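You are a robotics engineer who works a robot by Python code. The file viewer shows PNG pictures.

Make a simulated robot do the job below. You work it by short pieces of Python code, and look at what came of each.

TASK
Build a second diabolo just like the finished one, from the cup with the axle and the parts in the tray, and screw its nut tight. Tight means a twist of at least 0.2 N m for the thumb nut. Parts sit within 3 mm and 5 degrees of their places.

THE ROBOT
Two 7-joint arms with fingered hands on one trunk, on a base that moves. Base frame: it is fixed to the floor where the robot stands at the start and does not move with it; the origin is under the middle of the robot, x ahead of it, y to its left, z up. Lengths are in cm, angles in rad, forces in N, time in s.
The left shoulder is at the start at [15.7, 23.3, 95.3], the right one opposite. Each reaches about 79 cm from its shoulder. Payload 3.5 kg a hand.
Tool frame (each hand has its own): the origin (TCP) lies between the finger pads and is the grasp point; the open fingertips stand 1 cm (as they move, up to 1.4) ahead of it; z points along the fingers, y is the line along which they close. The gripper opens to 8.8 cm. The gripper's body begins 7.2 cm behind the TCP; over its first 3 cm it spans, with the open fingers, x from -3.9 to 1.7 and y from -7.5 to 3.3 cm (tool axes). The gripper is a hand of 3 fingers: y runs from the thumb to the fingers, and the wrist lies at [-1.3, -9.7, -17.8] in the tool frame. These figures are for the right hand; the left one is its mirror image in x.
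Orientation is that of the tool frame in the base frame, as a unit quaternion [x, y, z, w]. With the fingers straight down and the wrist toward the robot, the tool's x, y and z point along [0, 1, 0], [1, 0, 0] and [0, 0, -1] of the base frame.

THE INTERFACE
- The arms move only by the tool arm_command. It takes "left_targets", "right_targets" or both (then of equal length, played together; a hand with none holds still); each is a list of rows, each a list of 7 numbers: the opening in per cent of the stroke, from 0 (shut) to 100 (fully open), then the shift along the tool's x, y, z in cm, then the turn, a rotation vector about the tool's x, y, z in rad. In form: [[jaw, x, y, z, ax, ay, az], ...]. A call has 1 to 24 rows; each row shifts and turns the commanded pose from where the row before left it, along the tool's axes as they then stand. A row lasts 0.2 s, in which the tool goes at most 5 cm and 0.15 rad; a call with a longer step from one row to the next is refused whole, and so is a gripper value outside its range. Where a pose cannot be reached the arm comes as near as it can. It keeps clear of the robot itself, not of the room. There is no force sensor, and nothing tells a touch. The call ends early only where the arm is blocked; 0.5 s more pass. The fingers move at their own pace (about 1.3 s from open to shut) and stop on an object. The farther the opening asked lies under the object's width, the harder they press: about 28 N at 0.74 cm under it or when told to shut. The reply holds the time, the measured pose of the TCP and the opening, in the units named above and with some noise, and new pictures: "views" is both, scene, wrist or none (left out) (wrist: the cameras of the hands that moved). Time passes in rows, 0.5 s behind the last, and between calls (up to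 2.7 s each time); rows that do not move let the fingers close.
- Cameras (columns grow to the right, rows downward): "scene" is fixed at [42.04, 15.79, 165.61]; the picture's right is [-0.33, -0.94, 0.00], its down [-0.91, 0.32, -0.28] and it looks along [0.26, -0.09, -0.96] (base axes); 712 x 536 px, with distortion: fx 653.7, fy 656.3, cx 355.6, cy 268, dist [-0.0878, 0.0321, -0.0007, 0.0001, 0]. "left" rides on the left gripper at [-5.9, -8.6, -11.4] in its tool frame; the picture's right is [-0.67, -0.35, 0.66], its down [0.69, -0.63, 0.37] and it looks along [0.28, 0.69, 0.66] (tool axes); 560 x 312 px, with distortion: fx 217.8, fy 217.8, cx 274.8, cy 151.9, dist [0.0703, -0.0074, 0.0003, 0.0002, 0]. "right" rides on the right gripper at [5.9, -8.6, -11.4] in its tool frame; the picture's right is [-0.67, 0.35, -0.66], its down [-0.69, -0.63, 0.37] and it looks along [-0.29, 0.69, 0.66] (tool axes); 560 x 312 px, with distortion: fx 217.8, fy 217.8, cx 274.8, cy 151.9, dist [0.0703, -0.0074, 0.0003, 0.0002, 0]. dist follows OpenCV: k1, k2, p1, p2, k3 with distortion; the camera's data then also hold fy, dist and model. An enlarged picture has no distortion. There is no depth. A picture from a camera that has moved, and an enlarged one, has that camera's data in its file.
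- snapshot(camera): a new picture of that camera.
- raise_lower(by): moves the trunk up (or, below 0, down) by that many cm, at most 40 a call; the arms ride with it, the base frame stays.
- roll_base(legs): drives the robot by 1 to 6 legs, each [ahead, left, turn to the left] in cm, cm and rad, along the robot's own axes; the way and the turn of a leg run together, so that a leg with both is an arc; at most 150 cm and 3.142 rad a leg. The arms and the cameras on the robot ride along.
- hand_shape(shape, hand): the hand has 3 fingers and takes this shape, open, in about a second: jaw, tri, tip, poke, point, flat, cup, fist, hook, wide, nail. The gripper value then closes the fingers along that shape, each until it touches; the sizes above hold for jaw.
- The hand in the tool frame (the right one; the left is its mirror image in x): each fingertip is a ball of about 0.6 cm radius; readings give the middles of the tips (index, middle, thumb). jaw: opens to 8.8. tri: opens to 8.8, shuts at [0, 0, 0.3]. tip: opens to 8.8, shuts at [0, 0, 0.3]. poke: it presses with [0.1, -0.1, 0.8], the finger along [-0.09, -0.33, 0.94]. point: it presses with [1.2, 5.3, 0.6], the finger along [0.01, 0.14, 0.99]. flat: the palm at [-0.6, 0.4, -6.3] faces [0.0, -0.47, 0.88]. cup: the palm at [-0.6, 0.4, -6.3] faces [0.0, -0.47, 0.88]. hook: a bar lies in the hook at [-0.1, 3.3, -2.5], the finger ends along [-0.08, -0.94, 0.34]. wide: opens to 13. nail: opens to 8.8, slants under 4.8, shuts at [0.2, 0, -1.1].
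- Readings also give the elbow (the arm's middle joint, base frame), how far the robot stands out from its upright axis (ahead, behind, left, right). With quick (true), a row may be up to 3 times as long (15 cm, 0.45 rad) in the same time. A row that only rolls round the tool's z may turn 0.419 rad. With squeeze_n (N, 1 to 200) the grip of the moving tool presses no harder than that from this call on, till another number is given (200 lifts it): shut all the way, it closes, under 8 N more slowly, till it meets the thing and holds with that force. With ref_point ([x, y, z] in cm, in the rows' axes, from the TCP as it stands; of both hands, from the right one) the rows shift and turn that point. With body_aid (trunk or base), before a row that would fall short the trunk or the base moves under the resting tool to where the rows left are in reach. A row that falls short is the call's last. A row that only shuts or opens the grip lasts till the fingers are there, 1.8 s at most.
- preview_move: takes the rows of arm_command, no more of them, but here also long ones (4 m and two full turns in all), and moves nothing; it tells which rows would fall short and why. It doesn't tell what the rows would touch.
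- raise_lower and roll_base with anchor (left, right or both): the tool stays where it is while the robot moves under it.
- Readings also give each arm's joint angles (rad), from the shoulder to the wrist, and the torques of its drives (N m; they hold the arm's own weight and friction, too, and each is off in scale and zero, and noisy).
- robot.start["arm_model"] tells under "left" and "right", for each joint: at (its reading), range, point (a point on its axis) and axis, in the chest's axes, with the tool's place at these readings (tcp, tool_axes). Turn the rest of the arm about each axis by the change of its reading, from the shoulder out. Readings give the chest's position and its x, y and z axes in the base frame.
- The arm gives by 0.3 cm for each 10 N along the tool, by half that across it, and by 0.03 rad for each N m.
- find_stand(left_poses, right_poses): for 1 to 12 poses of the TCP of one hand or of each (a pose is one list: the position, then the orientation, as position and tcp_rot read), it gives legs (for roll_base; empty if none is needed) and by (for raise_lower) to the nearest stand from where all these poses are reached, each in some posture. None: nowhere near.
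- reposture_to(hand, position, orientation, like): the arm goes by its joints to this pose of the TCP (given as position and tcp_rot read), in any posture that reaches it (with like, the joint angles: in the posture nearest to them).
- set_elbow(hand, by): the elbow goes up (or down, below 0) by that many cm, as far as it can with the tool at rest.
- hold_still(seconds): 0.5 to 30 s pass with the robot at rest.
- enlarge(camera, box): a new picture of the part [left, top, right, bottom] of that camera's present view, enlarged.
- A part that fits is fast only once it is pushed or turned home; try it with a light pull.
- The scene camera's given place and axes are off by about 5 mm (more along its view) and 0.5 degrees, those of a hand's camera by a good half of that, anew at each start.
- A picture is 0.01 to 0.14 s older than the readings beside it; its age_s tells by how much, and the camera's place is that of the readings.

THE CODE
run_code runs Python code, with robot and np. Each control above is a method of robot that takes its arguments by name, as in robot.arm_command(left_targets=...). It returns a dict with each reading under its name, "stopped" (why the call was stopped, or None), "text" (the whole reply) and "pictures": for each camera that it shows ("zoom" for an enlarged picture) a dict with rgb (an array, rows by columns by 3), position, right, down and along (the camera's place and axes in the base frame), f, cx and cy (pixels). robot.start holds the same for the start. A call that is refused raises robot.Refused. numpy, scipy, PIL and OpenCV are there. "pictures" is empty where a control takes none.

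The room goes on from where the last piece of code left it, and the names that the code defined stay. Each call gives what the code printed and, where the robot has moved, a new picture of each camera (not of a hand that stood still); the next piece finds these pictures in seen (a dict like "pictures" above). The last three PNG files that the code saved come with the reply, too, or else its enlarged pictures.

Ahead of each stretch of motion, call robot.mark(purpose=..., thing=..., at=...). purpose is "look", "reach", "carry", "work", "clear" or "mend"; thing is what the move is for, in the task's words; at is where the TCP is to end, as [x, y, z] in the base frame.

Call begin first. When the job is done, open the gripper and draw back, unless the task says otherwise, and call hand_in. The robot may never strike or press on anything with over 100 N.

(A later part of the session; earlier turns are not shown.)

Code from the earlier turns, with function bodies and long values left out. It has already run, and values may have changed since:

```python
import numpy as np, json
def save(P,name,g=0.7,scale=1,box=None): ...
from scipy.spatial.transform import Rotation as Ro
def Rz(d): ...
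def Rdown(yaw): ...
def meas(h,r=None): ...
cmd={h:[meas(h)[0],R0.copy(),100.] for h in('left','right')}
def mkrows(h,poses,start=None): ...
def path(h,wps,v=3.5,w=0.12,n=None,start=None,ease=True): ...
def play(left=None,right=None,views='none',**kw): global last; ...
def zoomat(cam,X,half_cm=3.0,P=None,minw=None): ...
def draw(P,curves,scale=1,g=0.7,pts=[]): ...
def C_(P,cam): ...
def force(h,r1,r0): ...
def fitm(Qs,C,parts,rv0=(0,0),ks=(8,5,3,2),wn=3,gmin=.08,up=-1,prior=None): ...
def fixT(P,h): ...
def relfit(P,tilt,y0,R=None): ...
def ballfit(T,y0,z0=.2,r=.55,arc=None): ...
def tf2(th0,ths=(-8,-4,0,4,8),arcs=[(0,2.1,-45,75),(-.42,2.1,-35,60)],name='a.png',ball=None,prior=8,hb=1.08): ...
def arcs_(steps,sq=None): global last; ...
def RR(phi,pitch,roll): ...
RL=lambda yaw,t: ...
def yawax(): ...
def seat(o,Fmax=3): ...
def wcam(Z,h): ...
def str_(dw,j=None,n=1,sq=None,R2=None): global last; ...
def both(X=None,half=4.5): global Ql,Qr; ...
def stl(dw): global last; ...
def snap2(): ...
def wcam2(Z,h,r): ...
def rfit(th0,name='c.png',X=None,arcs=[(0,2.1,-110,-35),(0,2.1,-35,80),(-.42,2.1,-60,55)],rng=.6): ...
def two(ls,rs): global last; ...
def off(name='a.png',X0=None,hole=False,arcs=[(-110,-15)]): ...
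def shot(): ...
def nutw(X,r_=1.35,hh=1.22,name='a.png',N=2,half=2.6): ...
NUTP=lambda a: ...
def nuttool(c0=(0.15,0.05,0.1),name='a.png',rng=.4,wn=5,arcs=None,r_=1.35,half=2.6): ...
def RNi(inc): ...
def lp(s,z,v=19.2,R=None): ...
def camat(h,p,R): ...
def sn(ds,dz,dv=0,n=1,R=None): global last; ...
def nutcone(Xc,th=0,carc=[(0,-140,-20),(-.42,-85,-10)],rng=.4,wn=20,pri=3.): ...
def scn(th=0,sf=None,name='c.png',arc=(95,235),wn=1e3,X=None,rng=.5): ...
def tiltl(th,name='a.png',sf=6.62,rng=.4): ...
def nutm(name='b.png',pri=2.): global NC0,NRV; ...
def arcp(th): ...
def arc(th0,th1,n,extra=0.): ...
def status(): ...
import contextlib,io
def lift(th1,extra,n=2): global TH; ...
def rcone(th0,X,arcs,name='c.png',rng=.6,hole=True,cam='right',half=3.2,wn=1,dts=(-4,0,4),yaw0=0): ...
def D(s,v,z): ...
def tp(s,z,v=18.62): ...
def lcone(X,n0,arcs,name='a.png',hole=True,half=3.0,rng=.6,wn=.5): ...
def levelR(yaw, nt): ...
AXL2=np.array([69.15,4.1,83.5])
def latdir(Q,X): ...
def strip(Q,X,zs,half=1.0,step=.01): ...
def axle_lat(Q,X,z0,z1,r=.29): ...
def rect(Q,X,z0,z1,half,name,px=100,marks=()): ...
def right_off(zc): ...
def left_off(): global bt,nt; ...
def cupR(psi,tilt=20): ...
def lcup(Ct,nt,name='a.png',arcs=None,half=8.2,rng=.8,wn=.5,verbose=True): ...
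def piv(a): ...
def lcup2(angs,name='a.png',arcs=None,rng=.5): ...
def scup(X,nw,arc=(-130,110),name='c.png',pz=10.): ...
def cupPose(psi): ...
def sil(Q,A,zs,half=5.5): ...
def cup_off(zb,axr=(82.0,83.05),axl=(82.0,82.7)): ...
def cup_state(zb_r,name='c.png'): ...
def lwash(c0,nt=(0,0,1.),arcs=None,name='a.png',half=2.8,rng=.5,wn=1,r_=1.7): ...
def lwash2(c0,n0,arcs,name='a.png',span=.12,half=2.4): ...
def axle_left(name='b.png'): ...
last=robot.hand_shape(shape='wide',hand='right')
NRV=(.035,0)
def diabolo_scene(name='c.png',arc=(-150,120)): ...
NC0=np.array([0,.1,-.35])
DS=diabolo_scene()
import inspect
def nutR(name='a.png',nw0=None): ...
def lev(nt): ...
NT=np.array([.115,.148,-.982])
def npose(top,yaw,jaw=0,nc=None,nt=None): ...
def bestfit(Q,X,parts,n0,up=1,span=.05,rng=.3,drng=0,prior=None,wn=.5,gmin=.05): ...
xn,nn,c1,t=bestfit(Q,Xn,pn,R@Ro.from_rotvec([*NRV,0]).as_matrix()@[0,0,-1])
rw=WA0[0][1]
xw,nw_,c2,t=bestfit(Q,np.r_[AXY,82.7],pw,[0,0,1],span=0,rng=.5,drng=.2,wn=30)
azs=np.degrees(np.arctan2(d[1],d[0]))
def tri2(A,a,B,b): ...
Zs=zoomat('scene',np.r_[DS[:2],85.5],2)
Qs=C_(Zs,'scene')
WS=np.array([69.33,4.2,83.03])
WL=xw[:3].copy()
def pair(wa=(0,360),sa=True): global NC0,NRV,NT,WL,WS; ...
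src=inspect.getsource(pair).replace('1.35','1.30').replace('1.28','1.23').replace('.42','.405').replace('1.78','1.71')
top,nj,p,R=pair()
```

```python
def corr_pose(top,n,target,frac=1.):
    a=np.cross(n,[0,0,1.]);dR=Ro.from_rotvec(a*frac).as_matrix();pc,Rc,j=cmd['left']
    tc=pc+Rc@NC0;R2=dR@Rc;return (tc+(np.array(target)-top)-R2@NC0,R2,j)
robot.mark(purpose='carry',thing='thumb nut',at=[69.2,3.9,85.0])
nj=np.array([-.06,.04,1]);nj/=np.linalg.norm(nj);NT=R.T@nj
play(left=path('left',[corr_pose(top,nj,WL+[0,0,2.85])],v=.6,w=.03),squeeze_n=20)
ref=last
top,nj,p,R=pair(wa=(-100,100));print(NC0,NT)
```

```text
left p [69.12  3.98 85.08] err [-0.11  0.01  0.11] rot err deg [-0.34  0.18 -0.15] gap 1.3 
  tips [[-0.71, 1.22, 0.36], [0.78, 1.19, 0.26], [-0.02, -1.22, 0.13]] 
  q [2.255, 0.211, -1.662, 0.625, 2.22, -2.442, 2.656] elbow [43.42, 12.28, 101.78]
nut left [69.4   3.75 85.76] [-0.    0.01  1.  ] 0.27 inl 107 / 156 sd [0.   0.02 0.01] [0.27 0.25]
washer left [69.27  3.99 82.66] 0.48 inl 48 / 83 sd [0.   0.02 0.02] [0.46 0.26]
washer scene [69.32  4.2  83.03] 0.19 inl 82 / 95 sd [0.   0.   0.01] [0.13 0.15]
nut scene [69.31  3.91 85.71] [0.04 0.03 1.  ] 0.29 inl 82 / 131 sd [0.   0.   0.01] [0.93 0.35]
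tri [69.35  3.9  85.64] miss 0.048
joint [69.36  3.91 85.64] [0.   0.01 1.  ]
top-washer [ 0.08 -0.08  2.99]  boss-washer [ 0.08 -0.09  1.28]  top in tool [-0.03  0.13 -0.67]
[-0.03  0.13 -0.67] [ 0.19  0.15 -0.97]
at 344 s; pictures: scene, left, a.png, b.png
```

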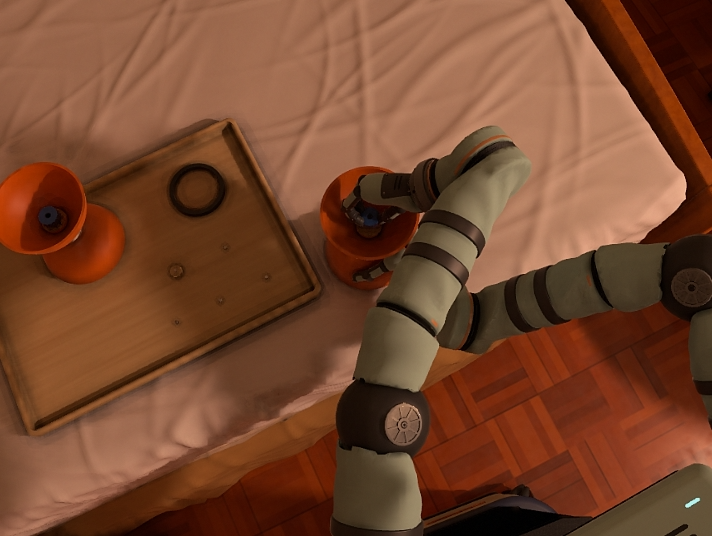

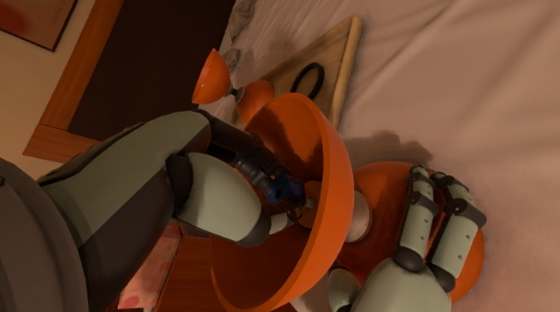

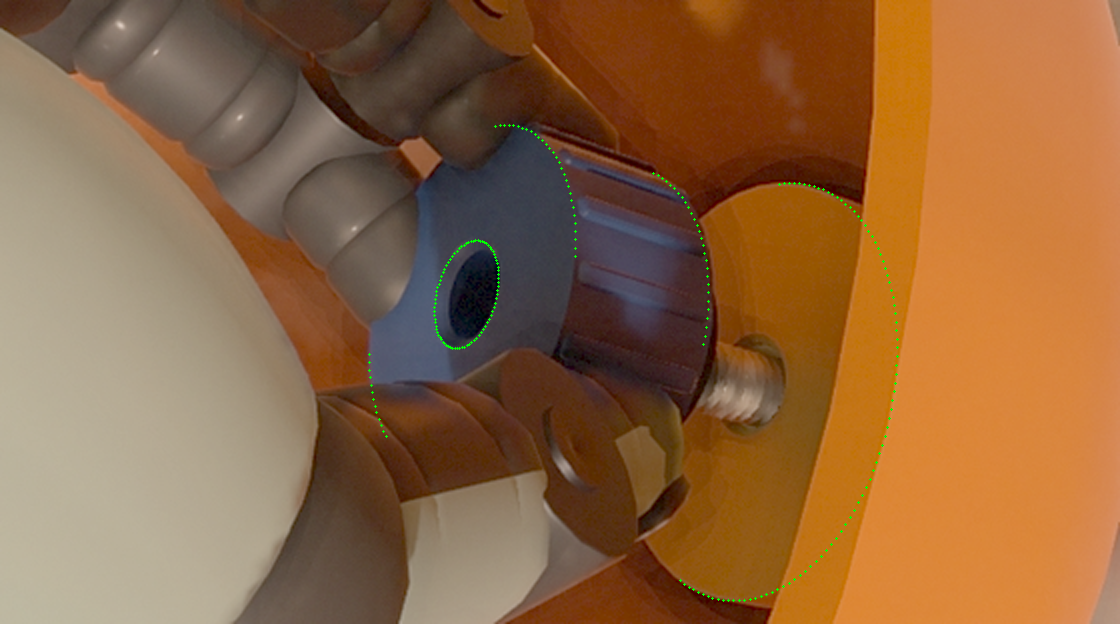

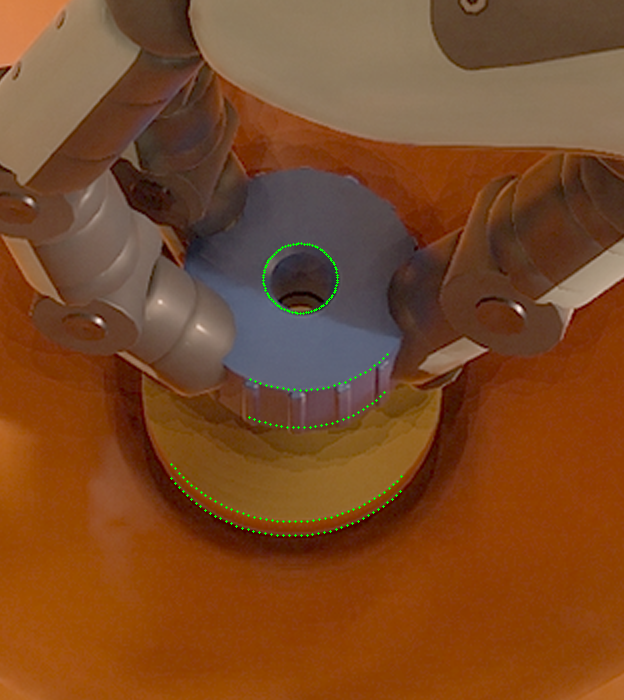

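```python
robot.mark(purpose='carry',thing='thumb nut',at=[69.1,4.0,84.4])
pc,Rc,j=cmd['left']
play(left=path('left',[(pc+[-.07,.07,-.2],Rc,0),(pc+[-.07,.07,-.62],Rc,0)],v=.2),squeeze_n=20)
print(force('left',last,ref)[0])
top,nj,p,R=pair(wa=(-100,100));print(NC0,NT)
```

```text
left p [69.16  3.97 84.61] err [-0.   -0.07  0.26] rot err deg [-0.26  0.04 -0.17] gap 1.29 
  tips [[-0.82, 1.05, 0.28], [0.73, 1.31, 0.26], [0.05, -1.17, 0.15]] 
  q [2.246, 0.213, -1.663, 0.635, 2.211, -2.431, 2.662] elbow [43.4, 12.53, 101.68]
[-0.08  0.46 -0.27]
nut left [69.32  3.81 85.37] [ 0.05 -0.01  1.  ] 0.25 inl 116 / 155 sd [0.   0.02 0.01] [0.24 0.22]
washer left [69.22  4.09 82.79] 0.37 inl 36 / 56 sd [0.   0.02 0.01] [0.53 0.21]
washer scene [69.33  4.21 83.03] 0.03 inl 83 / 95 sd [0.   0.   0.01] [0.1  0.44]
nut scene [69.25  4.11 85.32] [ 0.1  -0.    0.99] 0.26 inl 93 / 123 sd [0.   0.   0.01] [0.67 0.28]
tri [69.29  4.09 85.2 ] miss 0.015
joint [69.3   4.08 85.19] [ 0.08 -0.02  1.  ]
top-washer [ 0.07 -0.    2.41]  boss-washer [-0.06  0.03  0.7 ]  top in tool [ 0.08  0.28 -0.56]
[ 0.08  0.28 -0.56] [ 0.11  0.17 -0.98]
at 346 s; pictures: scene, left, a.png, b.png
```

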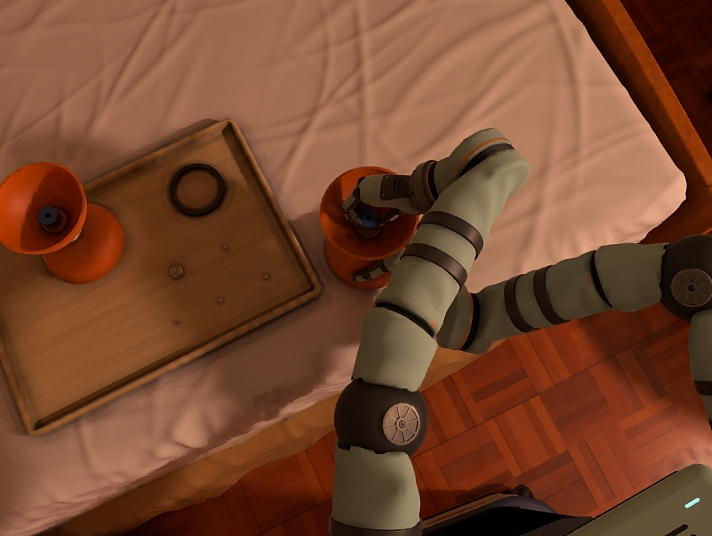

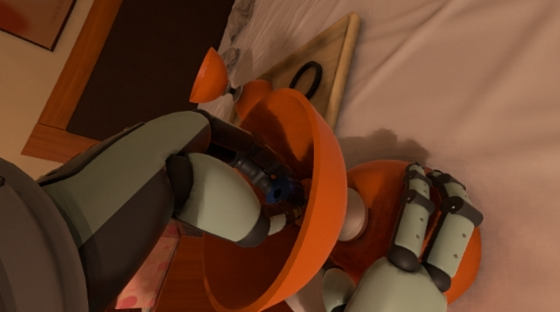

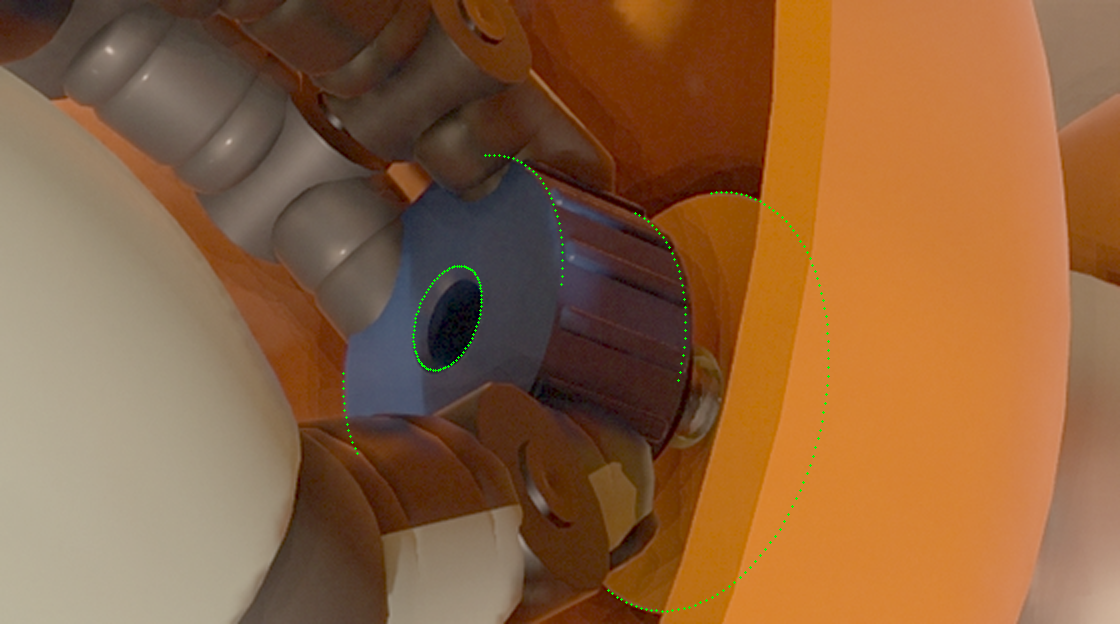

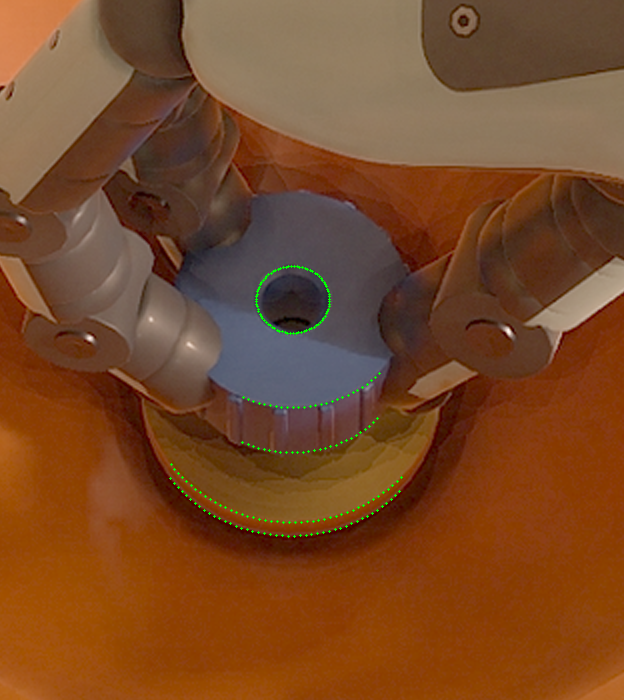

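```python
def corr_boss(top,n,target,frac=1.):
    a=np.cross(n,[0,0,1.]);dR=Ro.from_rotvec(a*frac).as_matrix();pc,Rc,j=cmd['left'];b=NC0-1.71*NT
    bc=pc+Rc@b;R2=dR@Rc;return (bc+(np.array(target)-(top-1.71*n))-R2@b,R2,j)
WL=np.array([69.22,4.06,82.78])
robot.mark(purpose='carry',thing='thumb nut',at=[69.1,4.0,84.2])
play(left=path('left',[corr_boss(top,nj,WL+[-.02,0,.4],.55)],v=.15,w=.02),squeeze_n=20)
print(force('left',last,ref)[0])
top,nj,p,R=pair(wa=(-100,100));print(NC0,NT)
```

```text
left p [69.16  3.94 84.45] err [ 0.   -0.05  0.41] rot err deg [ 0.06  0.11 -0.17] gap 1.01 
  tips [[-0.79, 1.02, 0.47], [0.66, 1.31, 0.43], [0.19, -1.07, 0.09]] 
  q [2.251, 0.251, -1.677, 0.726, 2.203, -2.409, 2.724] elbow [43.55, 13.31, 102.22]
[0.09 0.49 5.92]
nut left [69.22  3.85 85.2 ] [-0.02 -0.01  1.  ] 0.25 inl 112 / 155 sd [0.   0.02 0.02] [0.22 0.24]
washer left [69.18  4.19 83.01] 0.9 inl 33 / 82 sd [0.01 0.03 0.03] [0.28 0.24]
washer scene [69.32  4.2  83.03] 0.01 inl 81 / 95 sd [0.   0.   0.01] [0.1  0.46]
nut scene [69.18  4.21 85.16] [ 0.01 -0.01  1.  ] 0.24 inl 100 / 129 sd [0.   0.   0.01] [0.53 0.23]
tri [69.21  4.18 84.99] miss 0.055
joint [69.2   4.15 85.  ] [-0.02 -0.03  1.  ]
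top-washer [ 0.03 -0.01  1.98]  boss-washer [0.06 0.04 0.27]  top in tool [ 0.08  0.33 -0.47]
[ 0.08  0.33 -0.47] [ 0.15  0.13 -0.98]
at 347 s; pictures: scene, a.png, b.png
```

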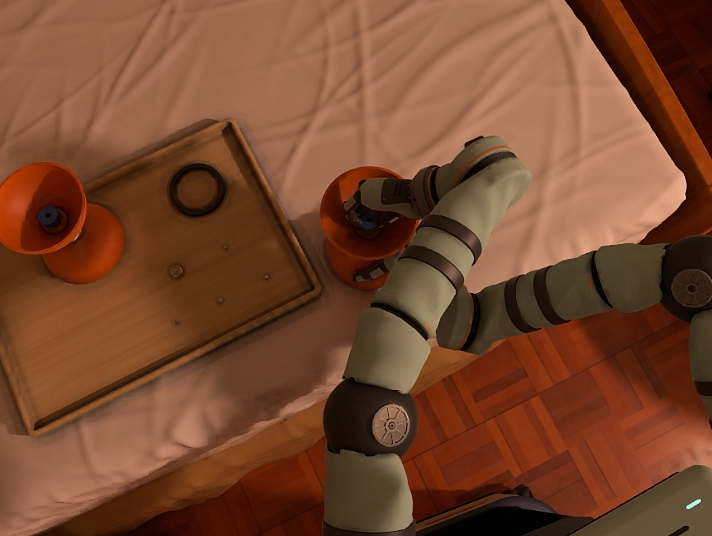

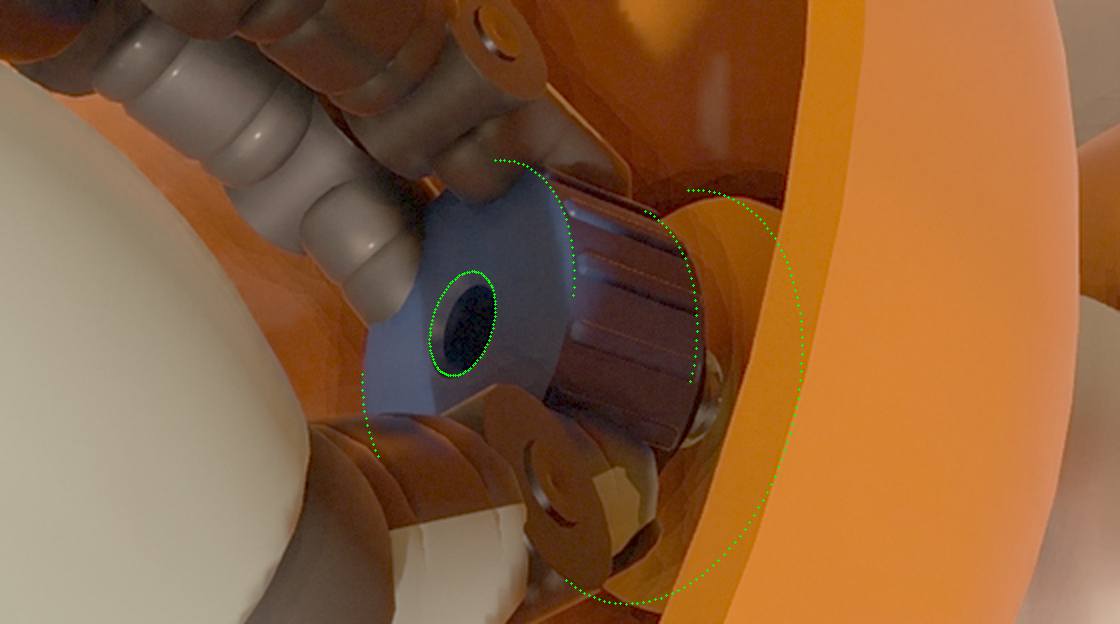

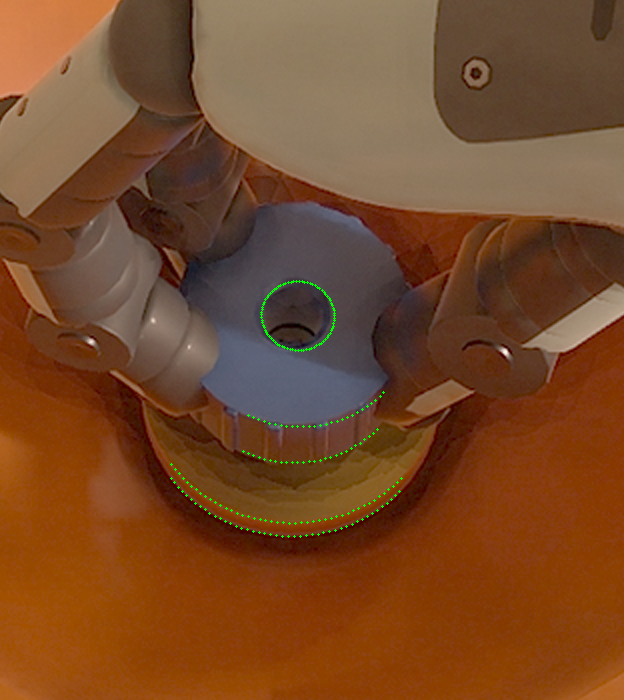

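```python
WL=np.array([69.22,4.06,82.78]);AXY=np.array([69.20,4.08])
def turnrows(deg,dz=0,jaw=0,step=.14,start=None,c=None):
    pc,Rc,j=start or cmd['left'];c=np.r_[AXY if c is None else c,0];n=int(np.ceil(abs(np.radians(deg))/step))+2
    k=np.arange(n)+.5;sp=np.minimum(1,np.minimum(k,n-k)/2.);t=np.cumsum(sp)/sp.sum()
    return [(c+Rz(deg*f)@(pc-c)+[0,0,dz*f],Rz(deg*f)@Rc,jaw) for f in t]
rows=turnrows(-155,-.0)
print(len(rows),robot.preview_move(left_targets=mkrows('left',rows))['text'][:200])
robot.mark(purpose='work',thing='thumb nut',at=[float(v) for v in rows[-1][0]])
play(left=rows,squeeze_n=20)
print(last['left_joint torques'],last['right_position'],last['right_finger_gap'])
p,R=meas('left');save(zoomat('left',p+R@[0,.2,.5],2.6),'a.png',.45,2);save(zoomat('scene',np.r_[DS[:2],85],3),'b.png',.5,1.5);rim=axle_left('c.png')
```

```text
22 every row is in reach
left fingertips at the last pose, as now bent (base frame): [[68.3, 3.0, 83.9], [69.7, 2.7, 84.1], [69.5, 5.1, 83.9]]
left p [68.97  4.3  84.09] err [-0.23  0.12  0.05] rot err deg [-0.47  0.28 -0.09] gap 0.82 
  tips [[-0.91, 0.85, 0.27], [0.59, 1.22, 0.45], [0.23, -1.18, 0.23]] 
  q [1.794, 0.756, -0.916, 1.068, 2.414, -1.492, -0.639] elbow [44.67, 31.75, 94.31]
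[15.71, 3.01, 5.35, 1.17, 0.75, 0.73, 0.03] [69.57, 4.33, 75.36] 10.31
cup rim [68.96  4.16 87.65] [-0.12 -0.03] 0.04 inl 311 / 381 sd [0.   0.06 0.04] [0.13 0.09]
at 351 s; pictures: scene, left, a.png, b.png, c.png
```

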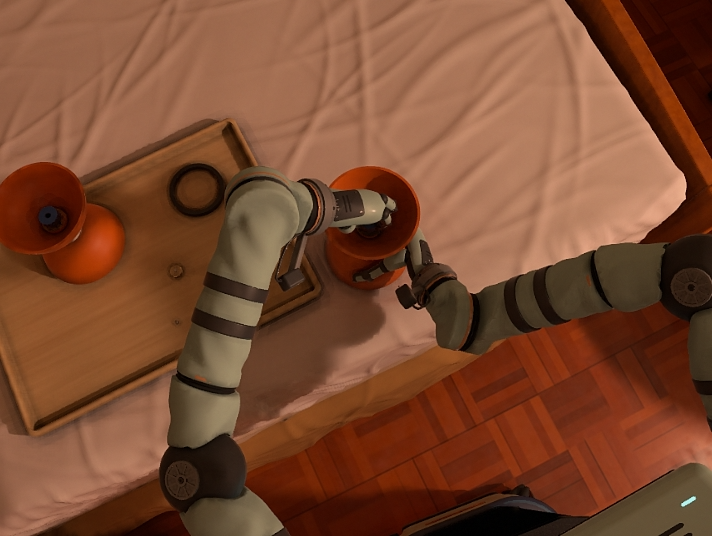

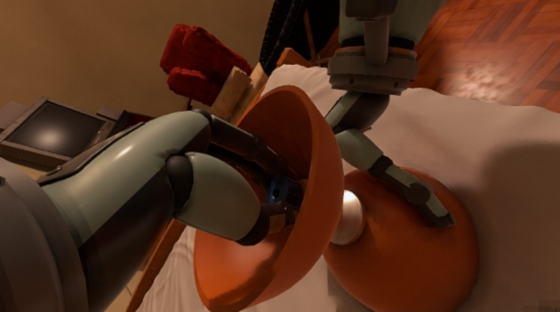

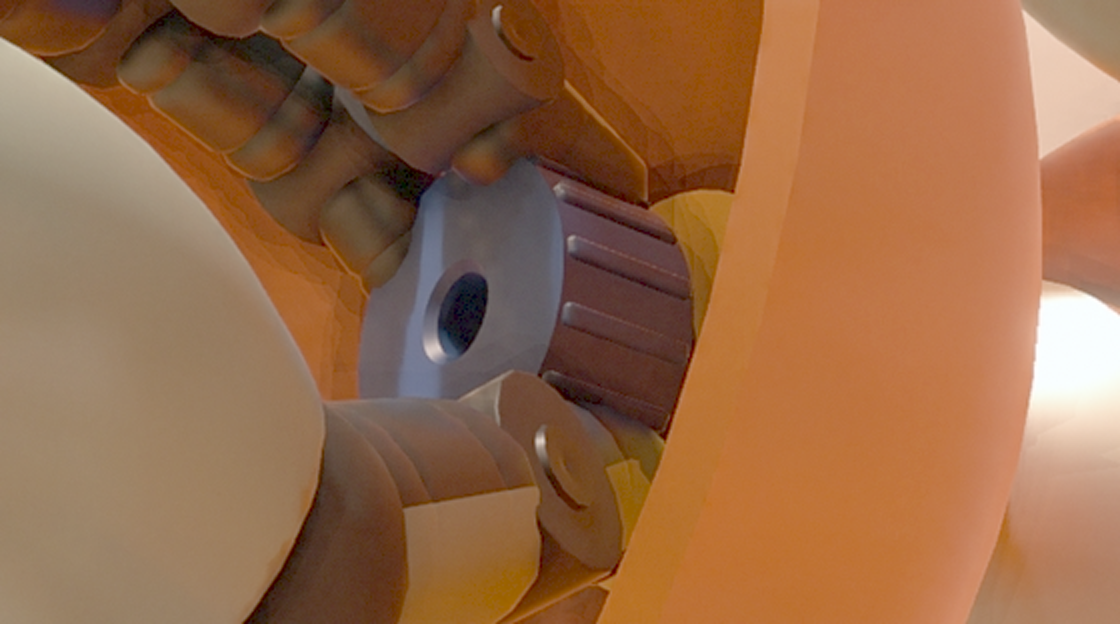

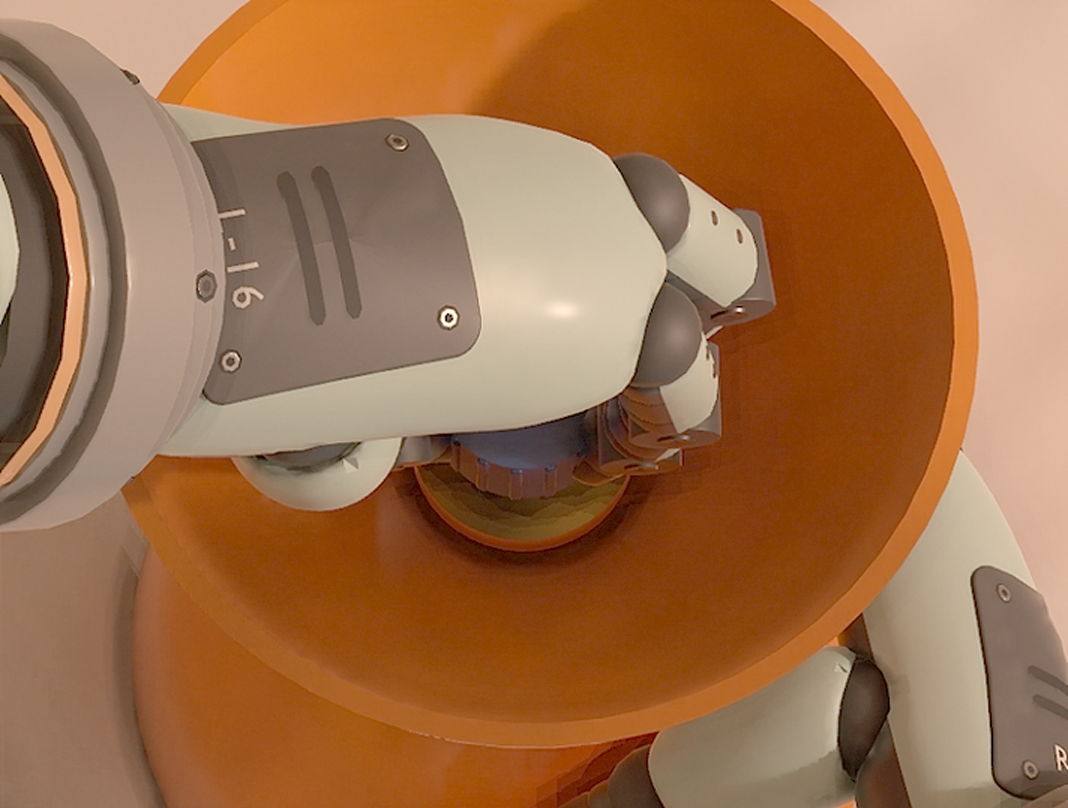

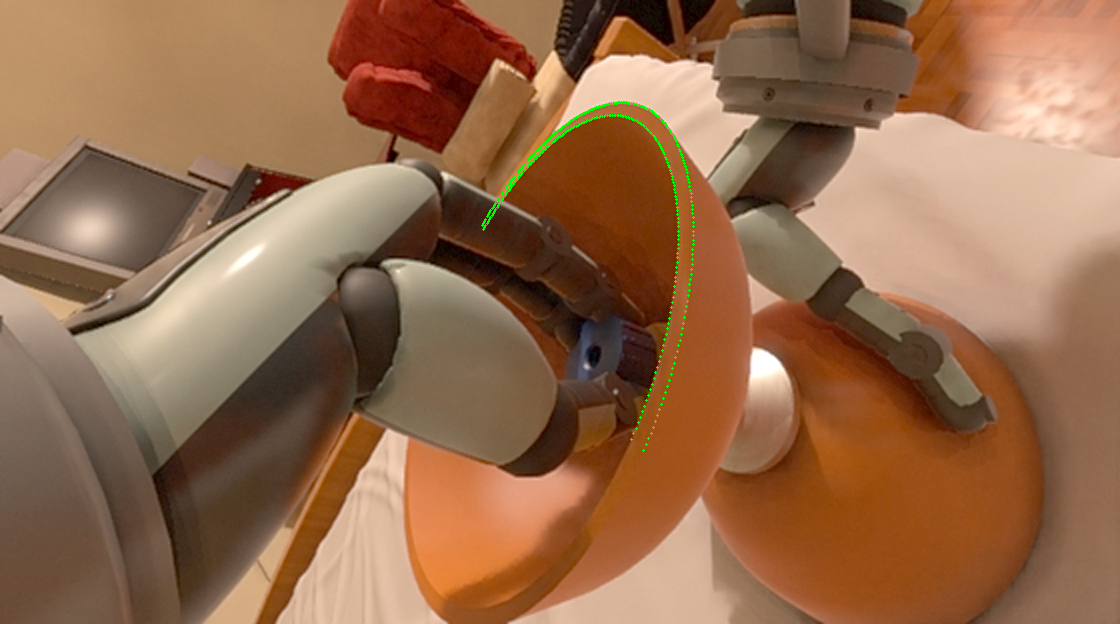

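```python
NH=2.6
def nuth(name='a.png',free=False):
    global NH,AXL2
    s=io.StringIO()
    with contextlib.redirect_stdout(s): rim=axle_left('c.png')
    p,R=meas('left');Xn=rim-[0,0,NH]
    Z=zoomat('left',Xn-[0,0,.6],2.5);Q,p,R=wcam(Z,'left');d=Q['position']-Xn;az=np.degrees(np.arctan2(d[1],d[0]))
    pn=[(0,0,1.30,az+5,az+95,1),(0,0,1.30,az-150,az-115,1),(0,0,.405,0,360,1),(0,-1.23,1.30,az+30,az+75,1)]
    xn,nn,c1,t=bestfit(Q,Xn,pn,[0,0,1],span=0,rng=.4,wn=.5 if free else 30)
    u=xn[:3]-Q['position'];k=((rim-Q['position'])[:2]@u[:2])/(u[:2]@u[:2]);on=Q['position']+k*u
    print('rim',rim,'nut mono-rim',xn[:3]-rim,'on-axis',on-rim,'n',nn.round(3),t.split('sd')[0],'| tool',R.T@(on-p))
    save(draw(Q,c1,2,.45),name,1);NH=(rim-on)[2];return rim,on,Q
rim,on,Q=nuth(free=True)
rim,on,Q=nuth(free=True)
diabolo_scene('b.png',arc=(-100,40))
```

```text
rim [68.96  4.19 87.66] nut mono-rim [-0.14  0.18 -2.55] on-axis [-0.02 -0.01 -2.7 ] n [0.01 0.01 1.  ] 0.25 inl 120 / 150  | tool [ 0.09  0.16 -0.77]
rim [68.96  4.19 87.67] nut mono-rim [-0.14  0.19 -2.55] on-axis [-0.02 -0.01 -2.71] n [0.01 0.01 1.  ] 0.25 inl 117 / 149  | tool [ 0.09  0.16 -0.77]
scene rim [69.32  4.1  87.86] [-0.09  0.01] 0.0 inl 175 / 177 sd [0.02 0.01 0.  ] [0.25 0.34]
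at 351 s; pictures: c.png, a.png, b.png
```

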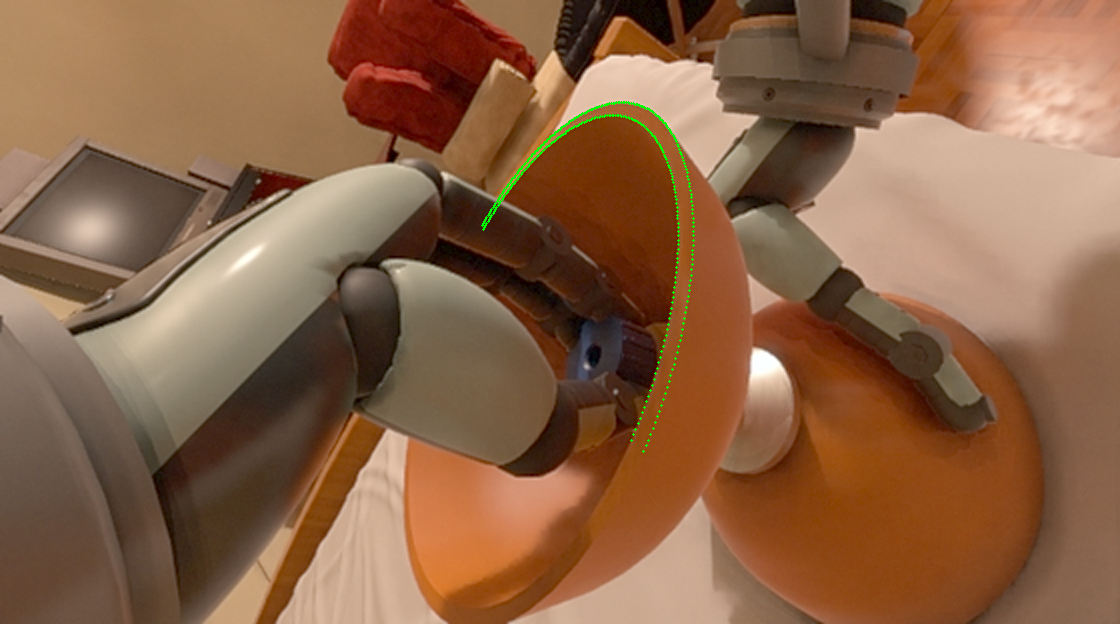

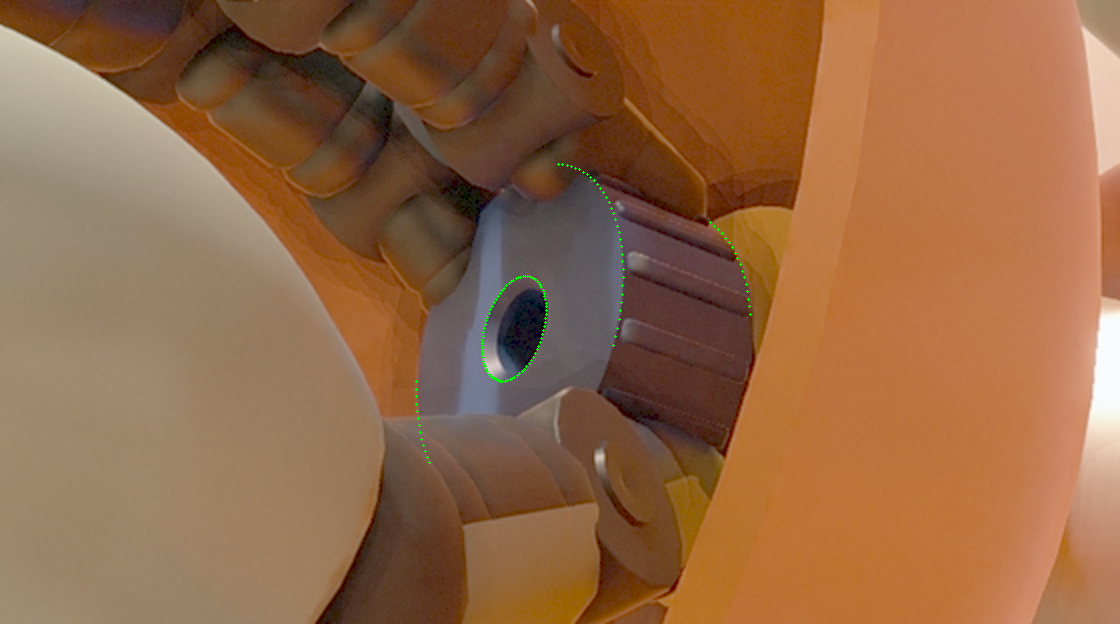

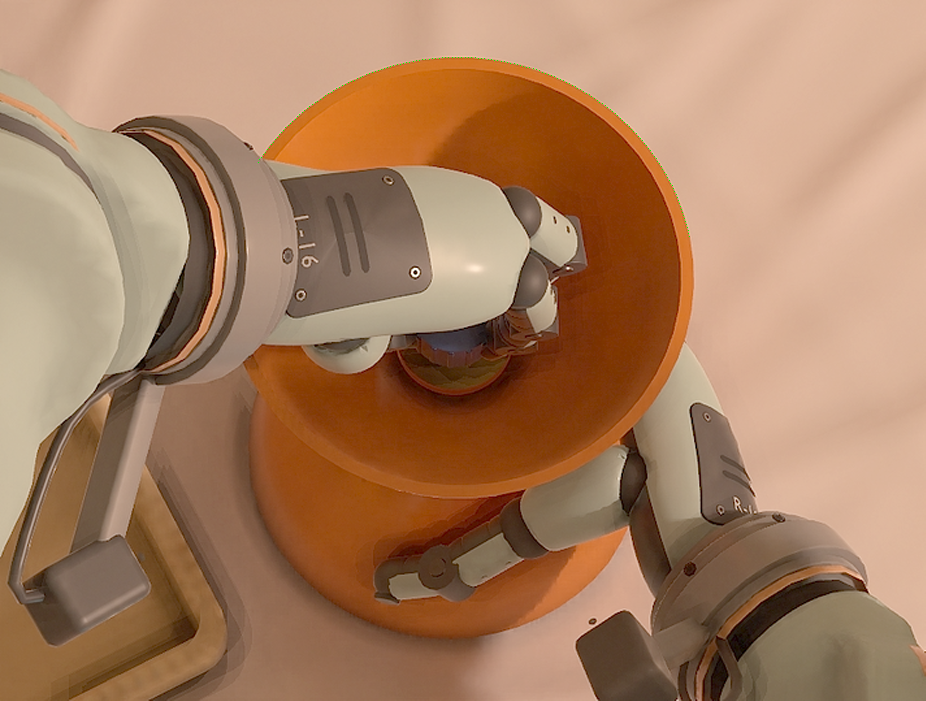

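```python
AXY=np.array([69.08,4.14]);ZN=84.5;JO=42
def ease(n,r=2.):
    k=np.arange(n)+.5;sp=np.minimum(1,np.minimum(k,n-k)/r);return np.cumsum(sp)/sp.sum()
def rollrows(y0,y1,n,z,jaw,r=2.): return [(np.r_[AXY,z],Rdown(y0+(y1-y0)*f),jaw) for f in ease(n,r)]
def clean(rows):
    return [[r[0]]+[0. if abs(a)<1e-6 else a for a in r[1:]] for r in rows]
_mk=mkrows
def mkrows(h,poses,start=None): return clean(_mk(h,poses,start))
pc,Rc,j=cmd['left']
first=path('left',[(np.r_[AXY,ZN],Rdown(-78),JO)],n=3,ease=False)
rows=[(pc,Rc,JO)]+first+rollrows(-78,65,9,ZN,JO,1.5)
print(np.array(mkrows('left',rows)).round(3))
print(robot.preview_move(left_targets=mkrows('left',rows+rollrows(65,-95,11,ZN,JO)))['text'][:200])
```

```text
[[42.    0.    0.    0.    0.    0.    0.  ]
 [42.   -0.02  0.04 -0.15  0.06 -0.04 -0.1 ]
 [42.   -0.03  0.03 -0.15  0.06 -0.04 -0.1 ]
 [42.   -0.04  0.02 -0.15  0.06 -0.04 -0.1 ]
 [42.    0.    0.    0.    0.    0.   -0.11]
 [42.    0.    0.    0.    0.    0.   -0.33]
 [42.    0.    0.    0.    0.    0.   -0.33]
 [42.    0.    0.    0.    0.    0.   -0.33]
 [42.    0.    0.    0.    0.    0.   -0.33]
 [42.    0.    0.    0.    0.    0.   -0.33]
 [42.    0.    0.    0.    0.    0.   -0.33]
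 [42.    0.    0.    0.    0.    0.   -0.33]
 [42.    0.    0.    0.    0.    0.   -0.11]]
every row is in reach
left fingertips at the last pose, as now bent (base frame): [[68.0, 3.2, 84.3], [69.5, 2.8, 84.2], [69.3, 5.2, 84.4]]
at 351 s; pictures: scene
```

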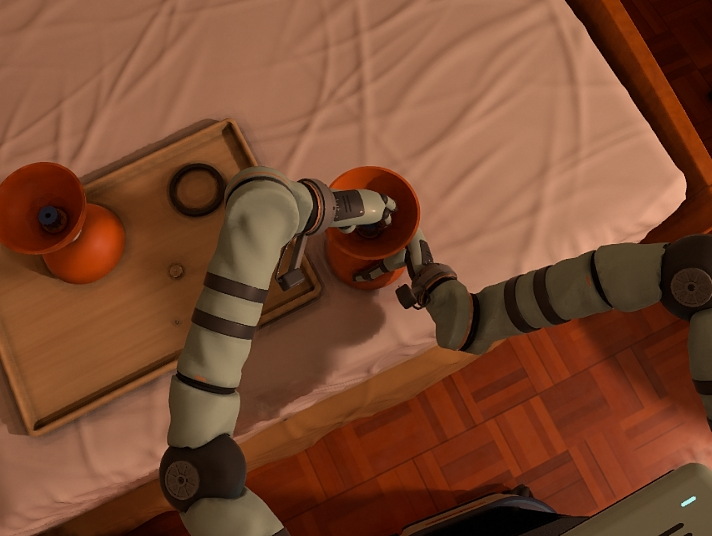

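```python
robot.mark(purpose='work',thing='thumb nut',at=[*AXY,ZN])
t0=last['time'];play(left=rows[:1]);print(last['time']-t0,last['left_joint torques'])
rim,on,Q=nuth('b.png',free=True)
if last['left_finger_gap']>3.3:
    t0=last['time'];play(left=rows[1:]);print(last['time']-t0,last['left_joint torques'])
    rim,on,Q=nuth(free=True)
    save(zoomat('scene',np.r_[DS[:2],85],4),'c.png',.5,1.5)
```

```text
left p [69.14  4.08 84.19] err [-0.06 -0.1   0.15] rot err deg [-0.02  0.38  0.05] gap 3.62 
  tips [[-0.81, 2.44, 0.46], [0.81, 2.53, 0.27], [0.06, -2.54, 0.28]] 
  q [1.798, 0.749, -0.918, 1.058, 2.41, -1.497, -0.637] elbow [44.8, 31.34, 94.36]
2.1000000000000227 [14.88, 4.27, 5.19, 1.08, 0.35, 0.39, 0.03]
rim [68.98  4.11 87.68] nut mono-rim [-0.15  0.24 -2.51] on-axis [ 0.   0.  -2.7] n [0.02 0.01 1.  ] 0.24 inl 129 / 150  | tool [-0.03  0.02 -0.79]
left p [69.02  4.08 84.69] err [-0.06 -0.06  0.19] rot err deg [-0.22  0.05 -0.18] gap 3.62 
  tips [[-0.81, 2.44, 0.46], [0.81, 2.53, 0.27], [0.06, -2.54, 0.28]] 
  q [2.398, 0.375, -1.925, 0.908, 2.381, -2.054, 2.719] elbow [43.42, 16.25, 106.43]
3.599999999999966 [14.69, 5.84, 3.35, -3.35, -0.27, -0.21, 0.04]
rim [69.14  4.02 87.52] nut mono-rim [ 0.01 -0.15 -2.38] on-axis [-0.02 -0.   -2.55] n [-0.01  0.01  1.  ] 0.25 inl 131 / 150  | tool [-0.09  0.   -0.36]
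at 357 s; pictures: scene, left, b.png, a.png, c.png
```

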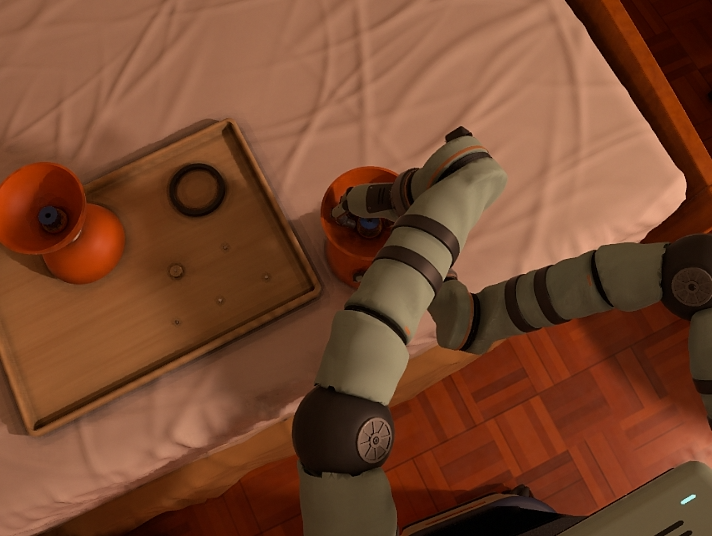

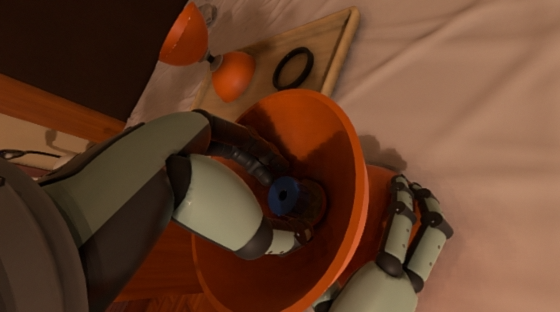

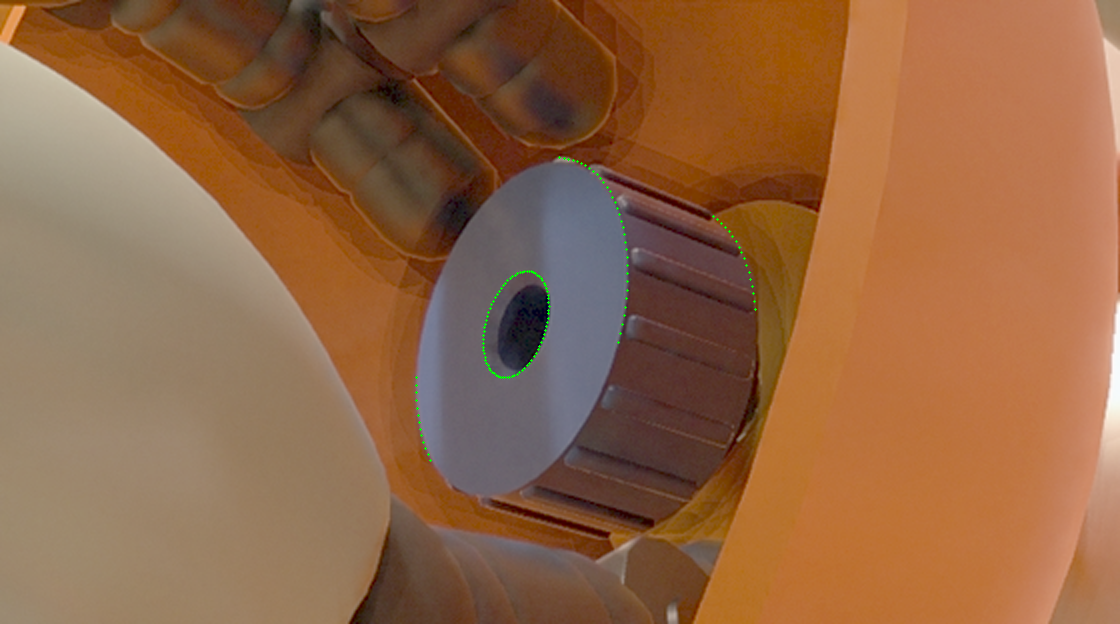

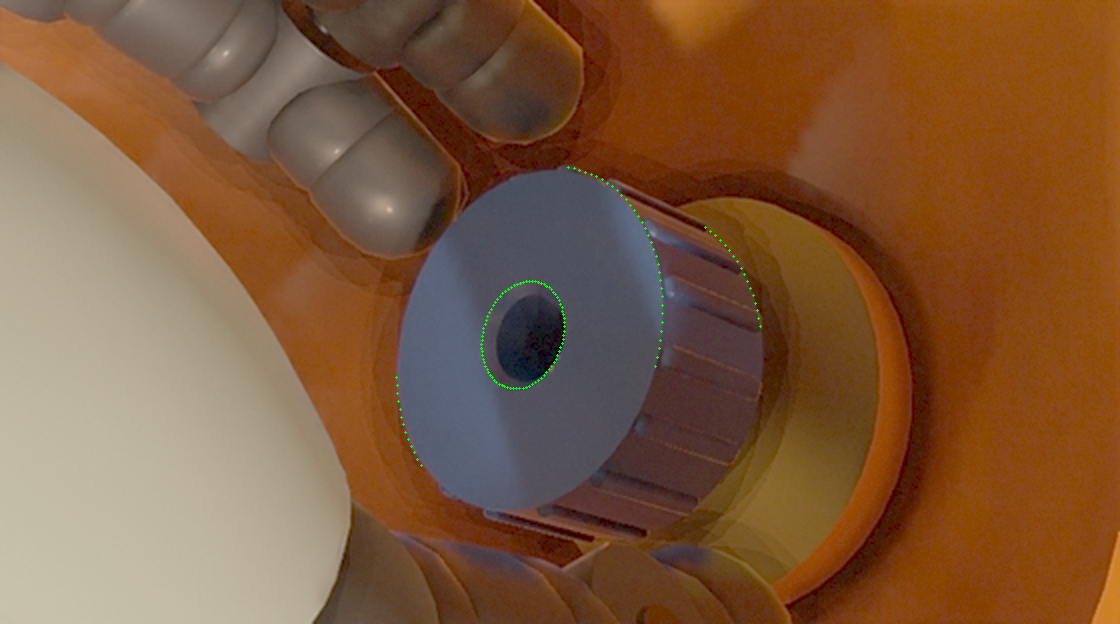

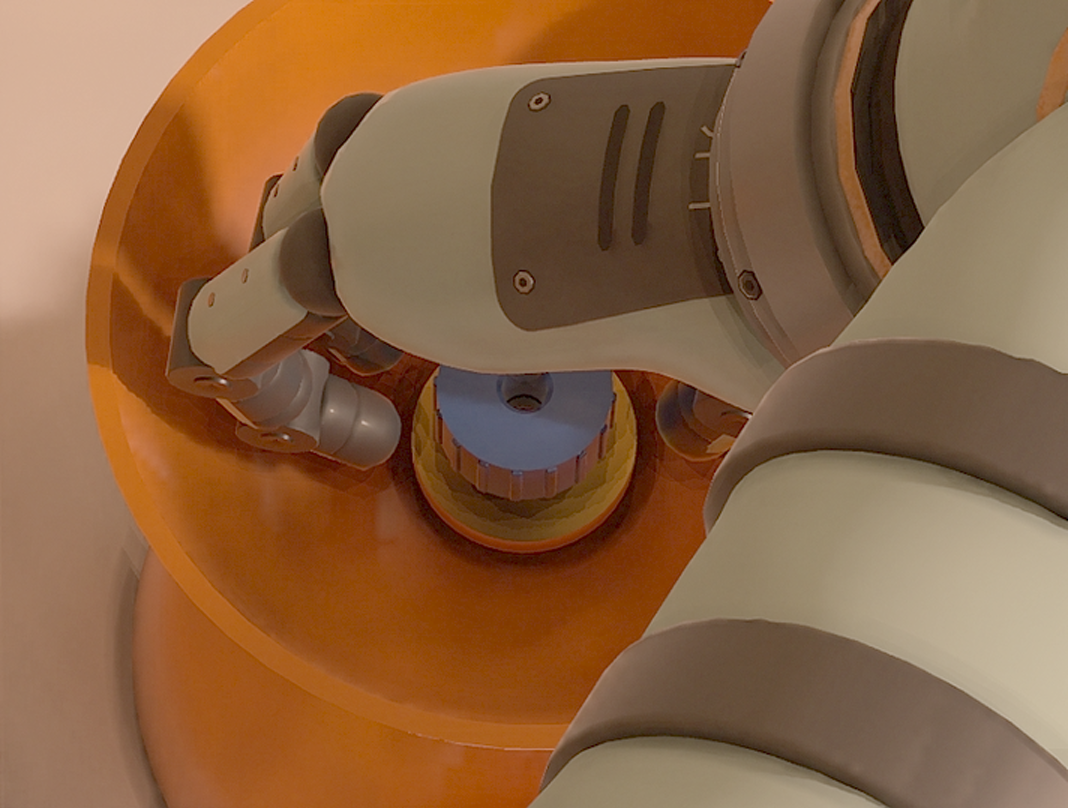

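```python
HS=2.2
def gapS(name='c.png'):
    global HS,WS
    Zs=zoomat('scene',np.r_[DS[:2],84],2);Qs=C_(Zs,'scene');hs=[]
    xws,_,c4,t1=bestfit(Qs,WS,[(0,0,rw,azs-60,azs+60,1),(0,-.5,rw,azs-55,azs+55,1)],[0,0,1],span=0,rng=.05,wn=1000,prior=np.array([0,0,300.]))
    X=xws[:3]+[0,0,HS]
    xs,ns,c3,t=bestfit(Qs,X,[(0,0,1.30,azs-60,azs+60,1),(0,-1.23,1.30,azs-50,azs+50,1)],[0,0,1],span=0,prior=np.array([0,0,300.]),rng=.08,wn=1000)
    u=xs[:3]-Qs['position'];k=((xws[:3]-Qs['position'])[:2]@u[:2])/(u[:2]@u[:2]);on=Qs['position']+k*u;HS=(on-xws[:3])[2]
    print('scene: washer',xws[:3].round(3),'nut top over washer %.3f'%HS,'side',(on-xws[:3])[:2].round(2),t1.split('sd')[0],t.split('sd')[0]);WS=xws[:3].copy();WS[2]=83.03
    save(draw(Qs,c3+c4,2,.5),name,1,box=[400,200,1024,900]);return HS
def gapL(name='a.png'):
    p,R=meas('left');Xw=np.r_[AXY,82.75];Xn=Xw+[0,0,HS]
    Z=zoomat('left',Xn-[0,0,1],2.5);Q,p,R=wcam(Z,'left');d=Q['position']-Xn;az=np.degrees(np.arctan2(d[1],d[0]))
    xn,nn,c1,t=bestfit(Q,Xn,[(0,0,1.30,0,360,1),(0,0,.405,0,360,1)],[0,0,1],span=0,rng=.4,wn=30)
    xw,nw_,c2,t2=bestfit(Q,Xw,[(0,0,rw,az-75,az+100,1)],[0,0,1],span=0,rng=.25,wn=300)
    A=Q['position'];u=xn[:3]-A;k=((xw[:3]-A)[:2]@u[:2])/(u[:2]@u[:2]);on=A+k*u
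    print('left: washer',xw[:3],'nut mono',xn[:3]-xw[:3],'on-axis %.3f'%(on-xw[:3])[2],'tool',R.T@(on-p),t.split('sd')[0],t2.split('sd')[0]);save(draw(Q,c1+c2,2,.45),name,1);return (on-xw[:3])[2]
gapS();gapL();gapS();gapL()
OPEN65=last
robot.mark(purpose='work',thing='thumb nut',at=[*AXY,ZN])
pc,Rc,j=cmd['left'];t0=last['time']
play(left=[(pc,Rc,0)],squeeze_n=12);print(last['time']-t0,force('left',last,OPEN65)[0])
save(zoomat('left',np.r_[AXY,84.4],2.5),'b.png',.45,2)
```

```text
scene: washer [69.29  4.12 83.02] nut top over washer 2.044 side [0.01 0.02] 0.01 inl 100 / 108  0.46 inl 66 / 89 
left: washer [69.17  3.95 82.76] nut mono [-0.03 -0.02  2.31] on-axis 2.285 tool [-0.13 -0.06 -0.45] 0.25 inl 194 / 222  0.23 inl 63 / 80 
scene: washer [69.29  4.13 83.03] nut top over washer 2.039 side [0.01 0.03] 0.01 inl 100 / 108  0.48 inl 66 / 89 
left: washer [69.17  3.94 82.78] nut mono [-0.03 -0.01  2.29] on-axis 2.280 tool [-0.14 -0.07 -0.46] 0.26 inl 190 / 223  0.23 inl 66 / 80 
left p [69.02  4.08 84.69] err [-0.06 -0.06  0.19] rot err deg [-0.22  0.05 -0.18] gap 2.04 
  tips [[-0.7, 1.58, 0.43], [0.7, 1.59, 0.32], [0.09, -1.69, 0.14]] 
  q [2.398, 0.375, -1.925, 0.908, 2.381, -2.054, 2.719] elbow [43.42, 16.25, 106.43]
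1.3000000000000114 [ 1.16  0.25 -0.83]
at 359 s; pictures: scene, left, c.png, a.png, b.png
```

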